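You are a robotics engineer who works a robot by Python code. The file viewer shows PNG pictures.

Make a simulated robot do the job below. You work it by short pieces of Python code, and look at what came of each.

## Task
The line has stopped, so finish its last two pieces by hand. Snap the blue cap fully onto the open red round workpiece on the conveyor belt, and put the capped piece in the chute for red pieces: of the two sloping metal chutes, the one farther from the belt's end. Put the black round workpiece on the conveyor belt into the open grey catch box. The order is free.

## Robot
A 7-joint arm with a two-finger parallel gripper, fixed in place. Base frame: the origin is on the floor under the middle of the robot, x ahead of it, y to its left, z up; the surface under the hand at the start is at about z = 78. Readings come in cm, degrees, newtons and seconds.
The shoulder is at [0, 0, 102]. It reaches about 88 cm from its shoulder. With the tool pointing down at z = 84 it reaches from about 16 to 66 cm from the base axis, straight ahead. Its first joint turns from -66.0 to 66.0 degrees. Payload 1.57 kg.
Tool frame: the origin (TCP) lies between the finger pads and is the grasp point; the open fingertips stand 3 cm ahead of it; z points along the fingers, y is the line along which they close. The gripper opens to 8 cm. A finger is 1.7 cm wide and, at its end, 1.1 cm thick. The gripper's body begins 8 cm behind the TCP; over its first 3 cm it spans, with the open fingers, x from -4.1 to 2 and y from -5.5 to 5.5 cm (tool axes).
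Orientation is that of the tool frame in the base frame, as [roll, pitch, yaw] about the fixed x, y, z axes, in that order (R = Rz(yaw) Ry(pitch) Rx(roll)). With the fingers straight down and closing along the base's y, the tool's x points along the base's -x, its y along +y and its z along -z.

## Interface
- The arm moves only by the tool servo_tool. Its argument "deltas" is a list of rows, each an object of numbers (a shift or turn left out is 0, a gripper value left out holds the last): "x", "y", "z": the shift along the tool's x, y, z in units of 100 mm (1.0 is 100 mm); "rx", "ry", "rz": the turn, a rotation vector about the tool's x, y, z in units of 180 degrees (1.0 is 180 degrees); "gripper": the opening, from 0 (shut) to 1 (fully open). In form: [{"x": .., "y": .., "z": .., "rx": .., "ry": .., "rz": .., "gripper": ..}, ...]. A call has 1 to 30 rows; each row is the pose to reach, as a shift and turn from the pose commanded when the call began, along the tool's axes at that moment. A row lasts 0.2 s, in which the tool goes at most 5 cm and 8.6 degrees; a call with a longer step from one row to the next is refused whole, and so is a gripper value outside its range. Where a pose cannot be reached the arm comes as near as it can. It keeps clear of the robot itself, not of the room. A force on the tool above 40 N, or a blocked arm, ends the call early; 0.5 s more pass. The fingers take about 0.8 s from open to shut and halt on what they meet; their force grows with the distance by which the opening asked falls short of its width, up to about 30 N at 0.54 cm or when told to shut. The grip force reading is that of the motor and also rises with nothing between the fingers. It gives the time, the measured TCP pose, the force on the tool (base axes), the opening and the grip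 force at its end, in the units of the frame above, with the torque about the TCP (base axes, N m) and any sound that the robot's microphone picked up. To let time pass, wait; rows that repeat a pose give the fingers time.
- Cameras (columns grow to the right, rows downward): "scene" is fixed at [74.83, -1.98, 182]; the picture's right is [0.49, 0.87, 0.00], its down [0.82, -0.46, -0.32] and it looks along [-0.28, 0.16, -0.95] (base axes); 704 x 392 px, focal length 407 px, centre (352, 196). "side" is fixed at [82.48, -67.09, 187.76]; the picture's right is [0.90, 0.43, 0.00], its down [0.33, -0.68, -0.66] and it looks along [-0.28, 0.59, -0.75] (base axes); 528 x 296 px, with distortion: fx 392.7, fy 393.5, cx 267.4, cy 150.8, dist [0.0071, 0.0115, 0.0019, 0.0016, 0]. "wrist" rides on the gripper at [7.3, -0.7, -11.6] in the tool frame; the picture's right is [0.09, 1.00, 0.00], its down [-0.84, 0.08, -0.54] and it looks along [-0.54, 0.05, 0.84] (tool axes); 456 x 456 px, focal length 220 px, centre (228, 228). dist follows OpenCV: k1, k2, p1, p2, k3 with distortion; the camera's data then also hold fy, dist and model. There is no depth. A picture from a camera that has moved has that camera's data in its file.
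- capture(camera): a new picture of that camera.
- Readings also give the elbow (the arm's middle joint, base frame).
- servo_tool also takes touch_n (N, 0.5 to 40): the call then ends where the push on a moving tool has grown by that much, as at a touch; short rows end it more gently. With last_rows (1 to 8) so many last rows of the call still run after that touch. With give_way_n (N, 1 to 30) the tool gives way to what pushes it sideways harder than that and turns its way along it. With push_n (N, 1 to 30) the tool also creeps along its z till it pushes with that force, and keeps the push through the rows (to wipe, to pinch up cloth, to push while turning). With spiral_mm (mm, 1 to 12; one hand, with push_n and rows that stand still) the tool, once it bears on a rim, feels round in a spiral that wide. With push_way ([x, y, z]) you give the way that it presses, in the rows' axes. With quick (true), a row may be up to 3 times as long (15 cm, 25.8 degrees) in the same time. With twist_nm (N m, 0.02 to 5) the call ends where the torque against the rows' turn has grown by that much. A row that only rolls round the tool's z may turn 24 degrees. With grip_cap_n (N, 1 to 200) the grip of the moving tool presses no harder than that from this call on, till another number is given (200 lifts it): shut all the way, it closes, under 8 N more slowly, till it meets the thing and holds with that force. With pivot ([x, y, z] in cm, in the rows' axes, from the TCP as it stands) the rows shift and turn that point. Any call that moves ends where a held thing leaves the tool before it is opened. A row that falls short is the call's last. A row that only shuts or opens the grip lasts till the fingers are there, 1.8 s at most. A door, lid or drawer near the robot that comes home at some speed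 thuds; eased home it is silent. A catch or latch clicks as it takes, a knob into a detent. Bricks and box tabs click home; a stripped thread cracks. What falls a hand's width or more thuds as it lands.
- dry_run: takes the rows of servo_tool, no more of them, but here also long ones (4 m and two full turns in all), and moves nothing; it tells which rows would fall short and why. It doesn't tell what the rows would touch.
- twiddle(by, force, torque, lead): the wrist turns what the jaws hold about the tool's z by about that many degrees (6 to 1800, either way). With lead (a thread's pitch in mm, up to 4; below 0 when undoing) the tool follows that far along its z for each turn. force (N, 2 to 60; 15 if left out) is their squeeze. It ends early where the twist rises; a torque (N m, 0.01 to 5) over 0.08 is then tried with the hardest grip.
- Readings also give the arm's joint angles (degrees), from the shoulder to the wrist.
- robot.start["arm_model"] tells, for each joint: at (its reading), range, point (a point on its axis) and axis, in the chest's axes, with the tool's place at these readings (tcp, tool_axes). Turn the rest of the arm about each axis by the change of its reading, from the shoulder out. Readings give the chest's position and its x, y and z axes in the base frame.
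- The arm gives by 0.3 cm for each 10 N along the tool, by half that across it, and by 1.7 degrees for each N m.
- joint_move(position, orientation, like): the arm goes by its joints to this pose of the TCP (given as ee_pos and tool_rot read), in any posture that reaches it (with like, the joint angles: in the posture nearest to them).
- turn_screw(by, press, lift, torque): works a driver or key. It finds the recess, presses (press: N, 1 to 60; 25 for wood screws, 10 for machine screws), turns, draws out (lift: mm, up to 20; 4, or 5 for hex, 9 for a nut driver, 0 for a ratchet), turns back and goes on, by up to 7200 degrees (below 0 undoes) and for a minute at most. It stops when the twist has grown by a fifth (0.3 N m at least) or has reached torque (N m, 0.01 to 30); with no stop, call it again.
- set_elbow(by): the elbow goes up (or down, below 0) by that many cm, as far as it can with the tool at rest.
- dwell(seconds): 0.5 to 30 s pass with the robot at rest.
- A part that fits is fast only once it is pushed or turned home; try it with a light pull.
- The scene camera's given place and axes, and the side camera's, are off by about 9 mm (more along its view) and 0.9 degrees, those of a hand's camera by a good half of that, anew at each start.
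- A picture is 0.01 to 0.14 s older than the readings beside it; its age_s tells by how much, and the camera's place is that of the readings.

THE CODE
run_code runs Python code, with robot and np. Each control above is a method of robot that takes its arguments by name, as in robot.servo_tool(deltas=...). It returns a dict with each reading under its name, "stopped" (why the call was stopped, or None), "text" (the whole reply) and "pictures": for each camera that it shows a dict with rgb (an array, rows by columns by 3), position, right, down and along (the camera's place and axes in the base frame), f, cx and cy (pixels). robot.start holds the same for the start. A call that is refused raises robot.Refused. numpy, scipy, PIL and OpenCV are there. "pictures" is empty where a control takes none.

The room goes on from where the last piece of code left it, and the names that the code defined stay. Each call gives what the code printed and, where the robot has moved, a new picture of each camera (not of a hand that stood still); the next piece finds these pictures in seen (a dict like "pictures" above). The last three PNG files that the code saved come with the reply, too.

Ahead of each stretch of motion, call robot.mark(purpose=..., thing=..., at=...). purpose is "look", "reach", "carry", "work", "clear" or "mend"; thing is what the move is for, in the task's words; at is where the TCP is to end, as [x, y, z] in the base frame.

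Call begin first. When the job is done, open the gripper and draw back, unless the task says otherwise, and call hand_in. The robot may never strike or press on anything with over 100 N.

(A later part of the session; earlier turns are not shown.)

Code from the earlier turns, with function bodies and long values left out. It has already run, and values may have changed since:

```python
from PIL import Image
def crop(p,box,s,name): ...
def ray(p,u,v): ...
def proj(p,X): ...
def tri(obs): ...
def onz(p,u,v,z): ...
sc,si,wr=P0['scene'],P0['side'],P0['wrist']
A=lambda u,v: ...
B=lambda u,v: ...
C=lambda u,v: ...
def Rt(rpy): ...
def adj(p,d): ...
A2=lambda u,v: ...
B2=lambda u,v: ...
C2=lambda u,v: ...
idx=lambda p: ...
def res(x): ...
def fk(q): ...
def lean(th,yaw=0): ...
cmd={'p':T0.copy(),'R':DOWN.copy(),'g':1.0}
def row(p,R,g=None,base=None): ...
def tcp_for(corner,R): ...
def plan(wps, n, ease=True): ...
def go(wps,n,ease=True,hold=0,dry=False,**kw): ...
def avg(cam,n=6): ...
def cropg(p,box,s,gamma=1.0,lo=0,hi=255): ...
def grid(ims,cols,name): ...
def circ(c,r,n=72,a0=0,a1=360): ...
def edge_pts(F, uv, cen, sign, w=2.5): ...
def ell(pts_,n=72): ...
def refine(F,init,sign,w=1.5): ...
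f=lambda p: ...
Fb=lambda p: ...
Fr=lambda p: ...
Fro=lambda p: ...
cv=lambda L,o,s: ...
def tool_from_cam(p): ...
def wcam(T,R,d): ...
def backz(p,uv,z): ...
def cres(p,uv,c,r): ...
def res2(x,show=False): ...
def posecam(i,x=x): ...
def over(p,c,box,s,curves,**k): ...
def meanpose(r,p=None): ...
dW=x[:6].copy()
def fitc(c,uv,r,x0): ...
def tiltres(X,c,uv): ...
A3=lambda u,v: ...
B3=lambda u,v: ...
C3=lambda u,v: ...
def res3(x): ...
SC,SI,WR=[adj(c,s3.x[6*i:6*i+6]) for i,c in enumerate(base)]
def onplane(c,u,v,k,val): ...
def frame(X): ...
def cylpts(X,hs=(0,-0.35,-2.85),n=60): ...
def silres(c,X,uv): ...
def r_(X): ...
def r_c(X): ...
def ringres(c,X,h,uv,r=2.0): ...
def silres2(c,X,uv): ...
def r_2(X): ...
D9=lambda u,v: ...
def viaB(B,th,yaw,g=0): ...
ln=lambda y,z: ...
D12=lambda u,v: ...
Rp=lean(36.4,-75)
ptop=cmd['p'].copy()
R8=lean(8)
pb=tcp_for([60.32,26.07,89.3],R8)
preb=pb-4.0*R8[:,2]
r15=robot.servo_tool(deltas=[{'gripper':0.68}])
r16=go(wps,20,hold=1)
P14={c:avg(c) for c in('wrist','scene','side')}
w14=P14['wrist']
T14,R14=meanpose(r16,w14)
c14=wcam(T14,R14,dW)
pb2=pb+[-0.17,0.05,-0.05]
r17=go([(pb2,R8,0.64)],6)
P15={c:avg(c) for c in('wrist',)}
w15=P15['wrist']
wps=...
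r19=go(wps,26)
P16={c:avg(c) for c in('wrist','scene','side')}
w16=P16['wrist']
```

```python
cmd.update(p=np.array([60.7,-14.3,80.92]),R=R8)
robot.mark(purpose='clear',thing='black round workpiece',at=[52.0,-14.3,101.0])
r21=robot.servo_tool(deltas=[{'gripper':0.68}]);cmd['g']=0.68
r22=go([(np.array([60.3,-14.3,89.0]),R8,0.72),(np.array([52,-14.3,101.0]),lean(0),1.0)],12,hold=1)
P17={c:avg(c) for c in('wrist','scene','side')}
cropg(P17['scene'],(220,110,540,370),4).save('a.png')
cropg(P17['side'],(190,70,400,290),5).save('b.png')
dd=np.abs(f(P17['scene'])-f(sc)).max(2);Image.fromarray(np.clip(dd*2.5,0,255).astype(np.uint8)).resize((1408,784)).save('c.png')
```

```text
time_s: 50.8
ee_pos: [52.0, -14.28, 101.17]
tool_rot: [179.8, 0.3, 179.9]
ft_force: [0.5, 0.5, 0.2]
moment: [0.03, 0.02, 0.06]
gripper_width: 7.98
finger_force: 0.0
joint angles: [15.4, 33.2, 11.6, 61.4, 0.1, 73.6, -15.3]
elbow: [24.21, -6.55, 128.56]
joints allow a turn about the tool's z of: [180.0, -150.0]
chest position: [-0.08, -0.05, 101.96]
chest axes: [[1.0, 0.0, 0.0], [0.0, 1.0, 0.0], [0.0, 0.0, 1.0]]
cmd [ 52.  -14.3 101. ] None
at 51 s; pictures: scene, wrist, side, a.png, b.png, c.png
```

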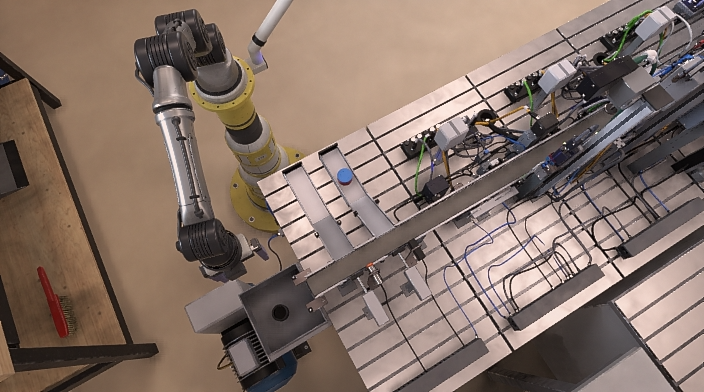

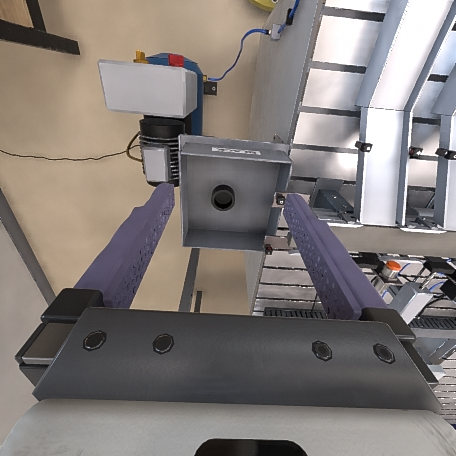

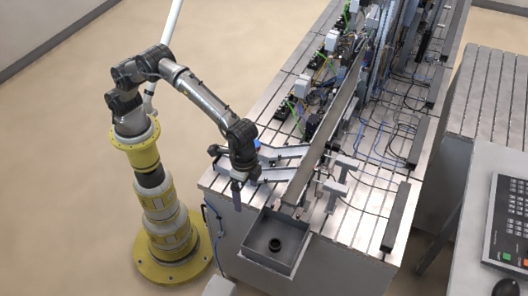

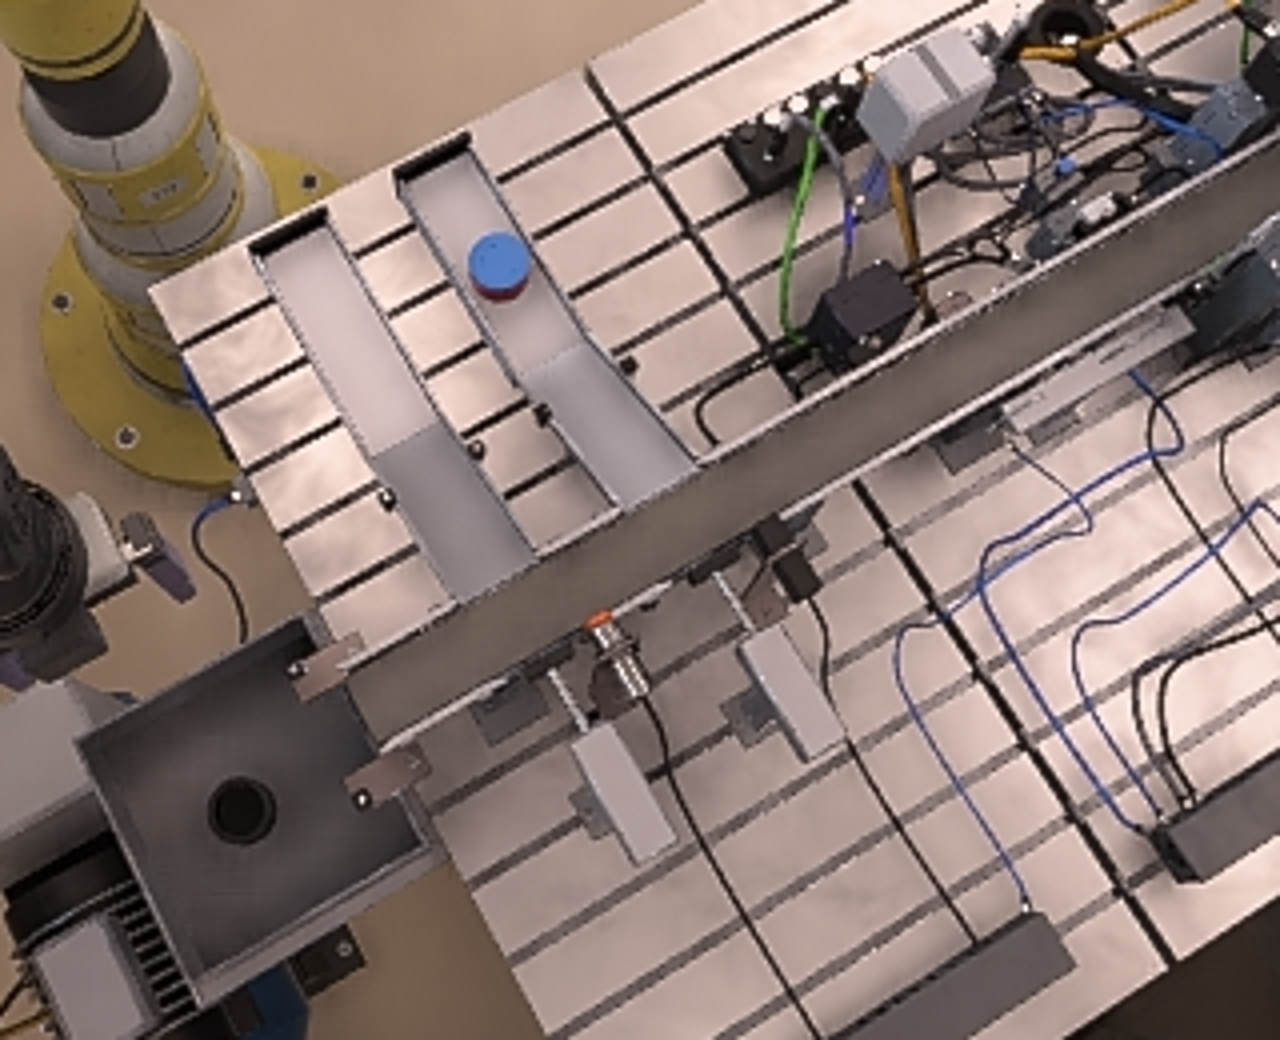

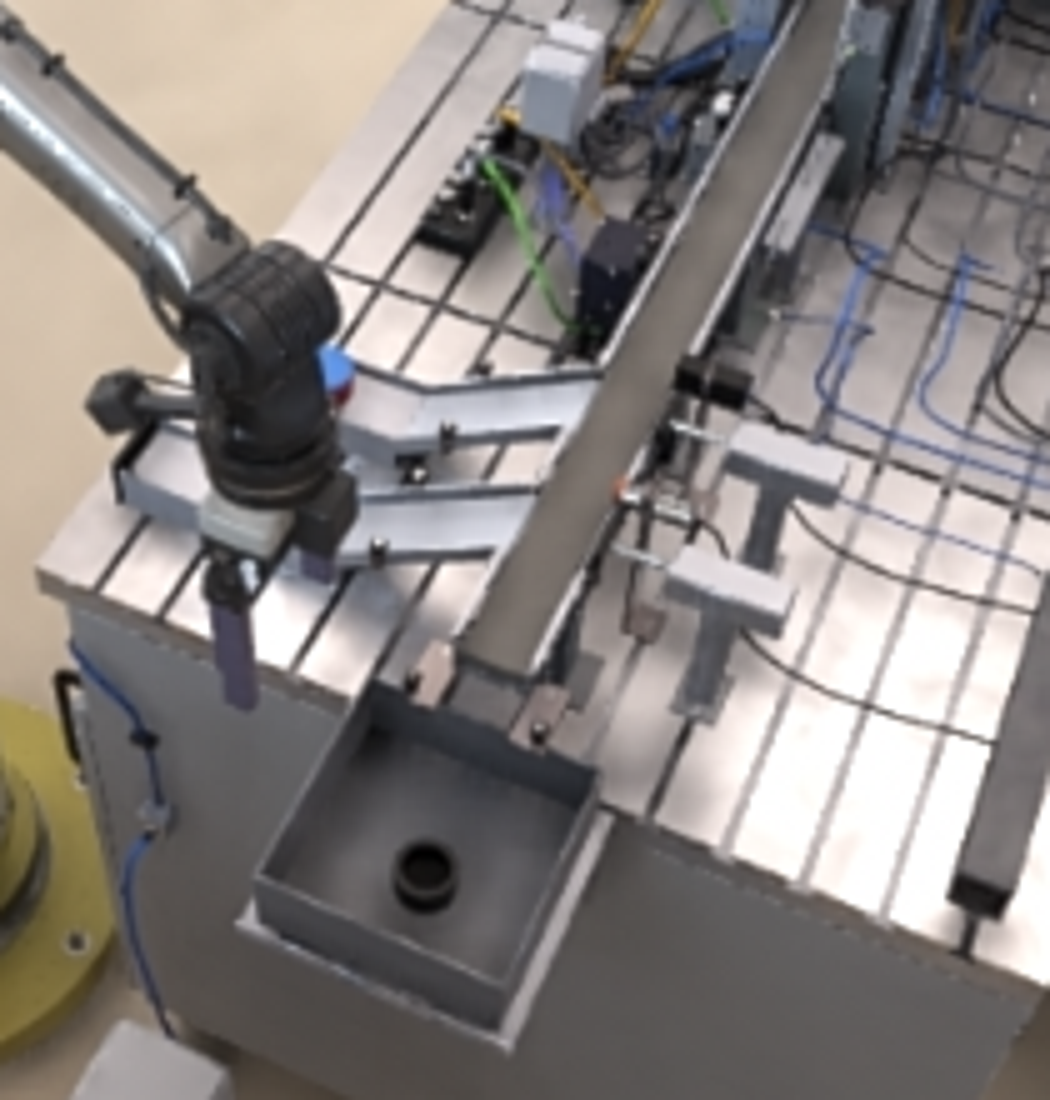

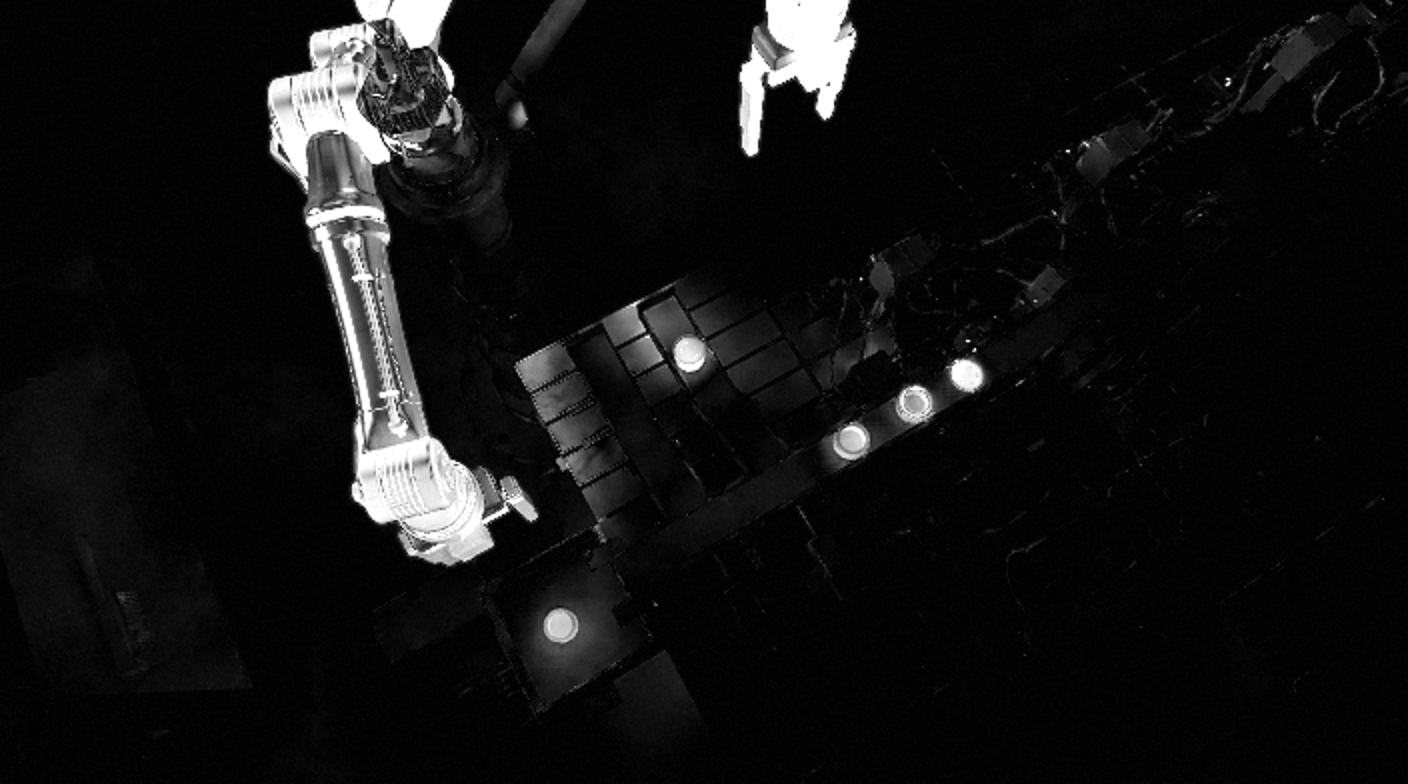

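Request:
hand_in()

```text
Handed in.
```

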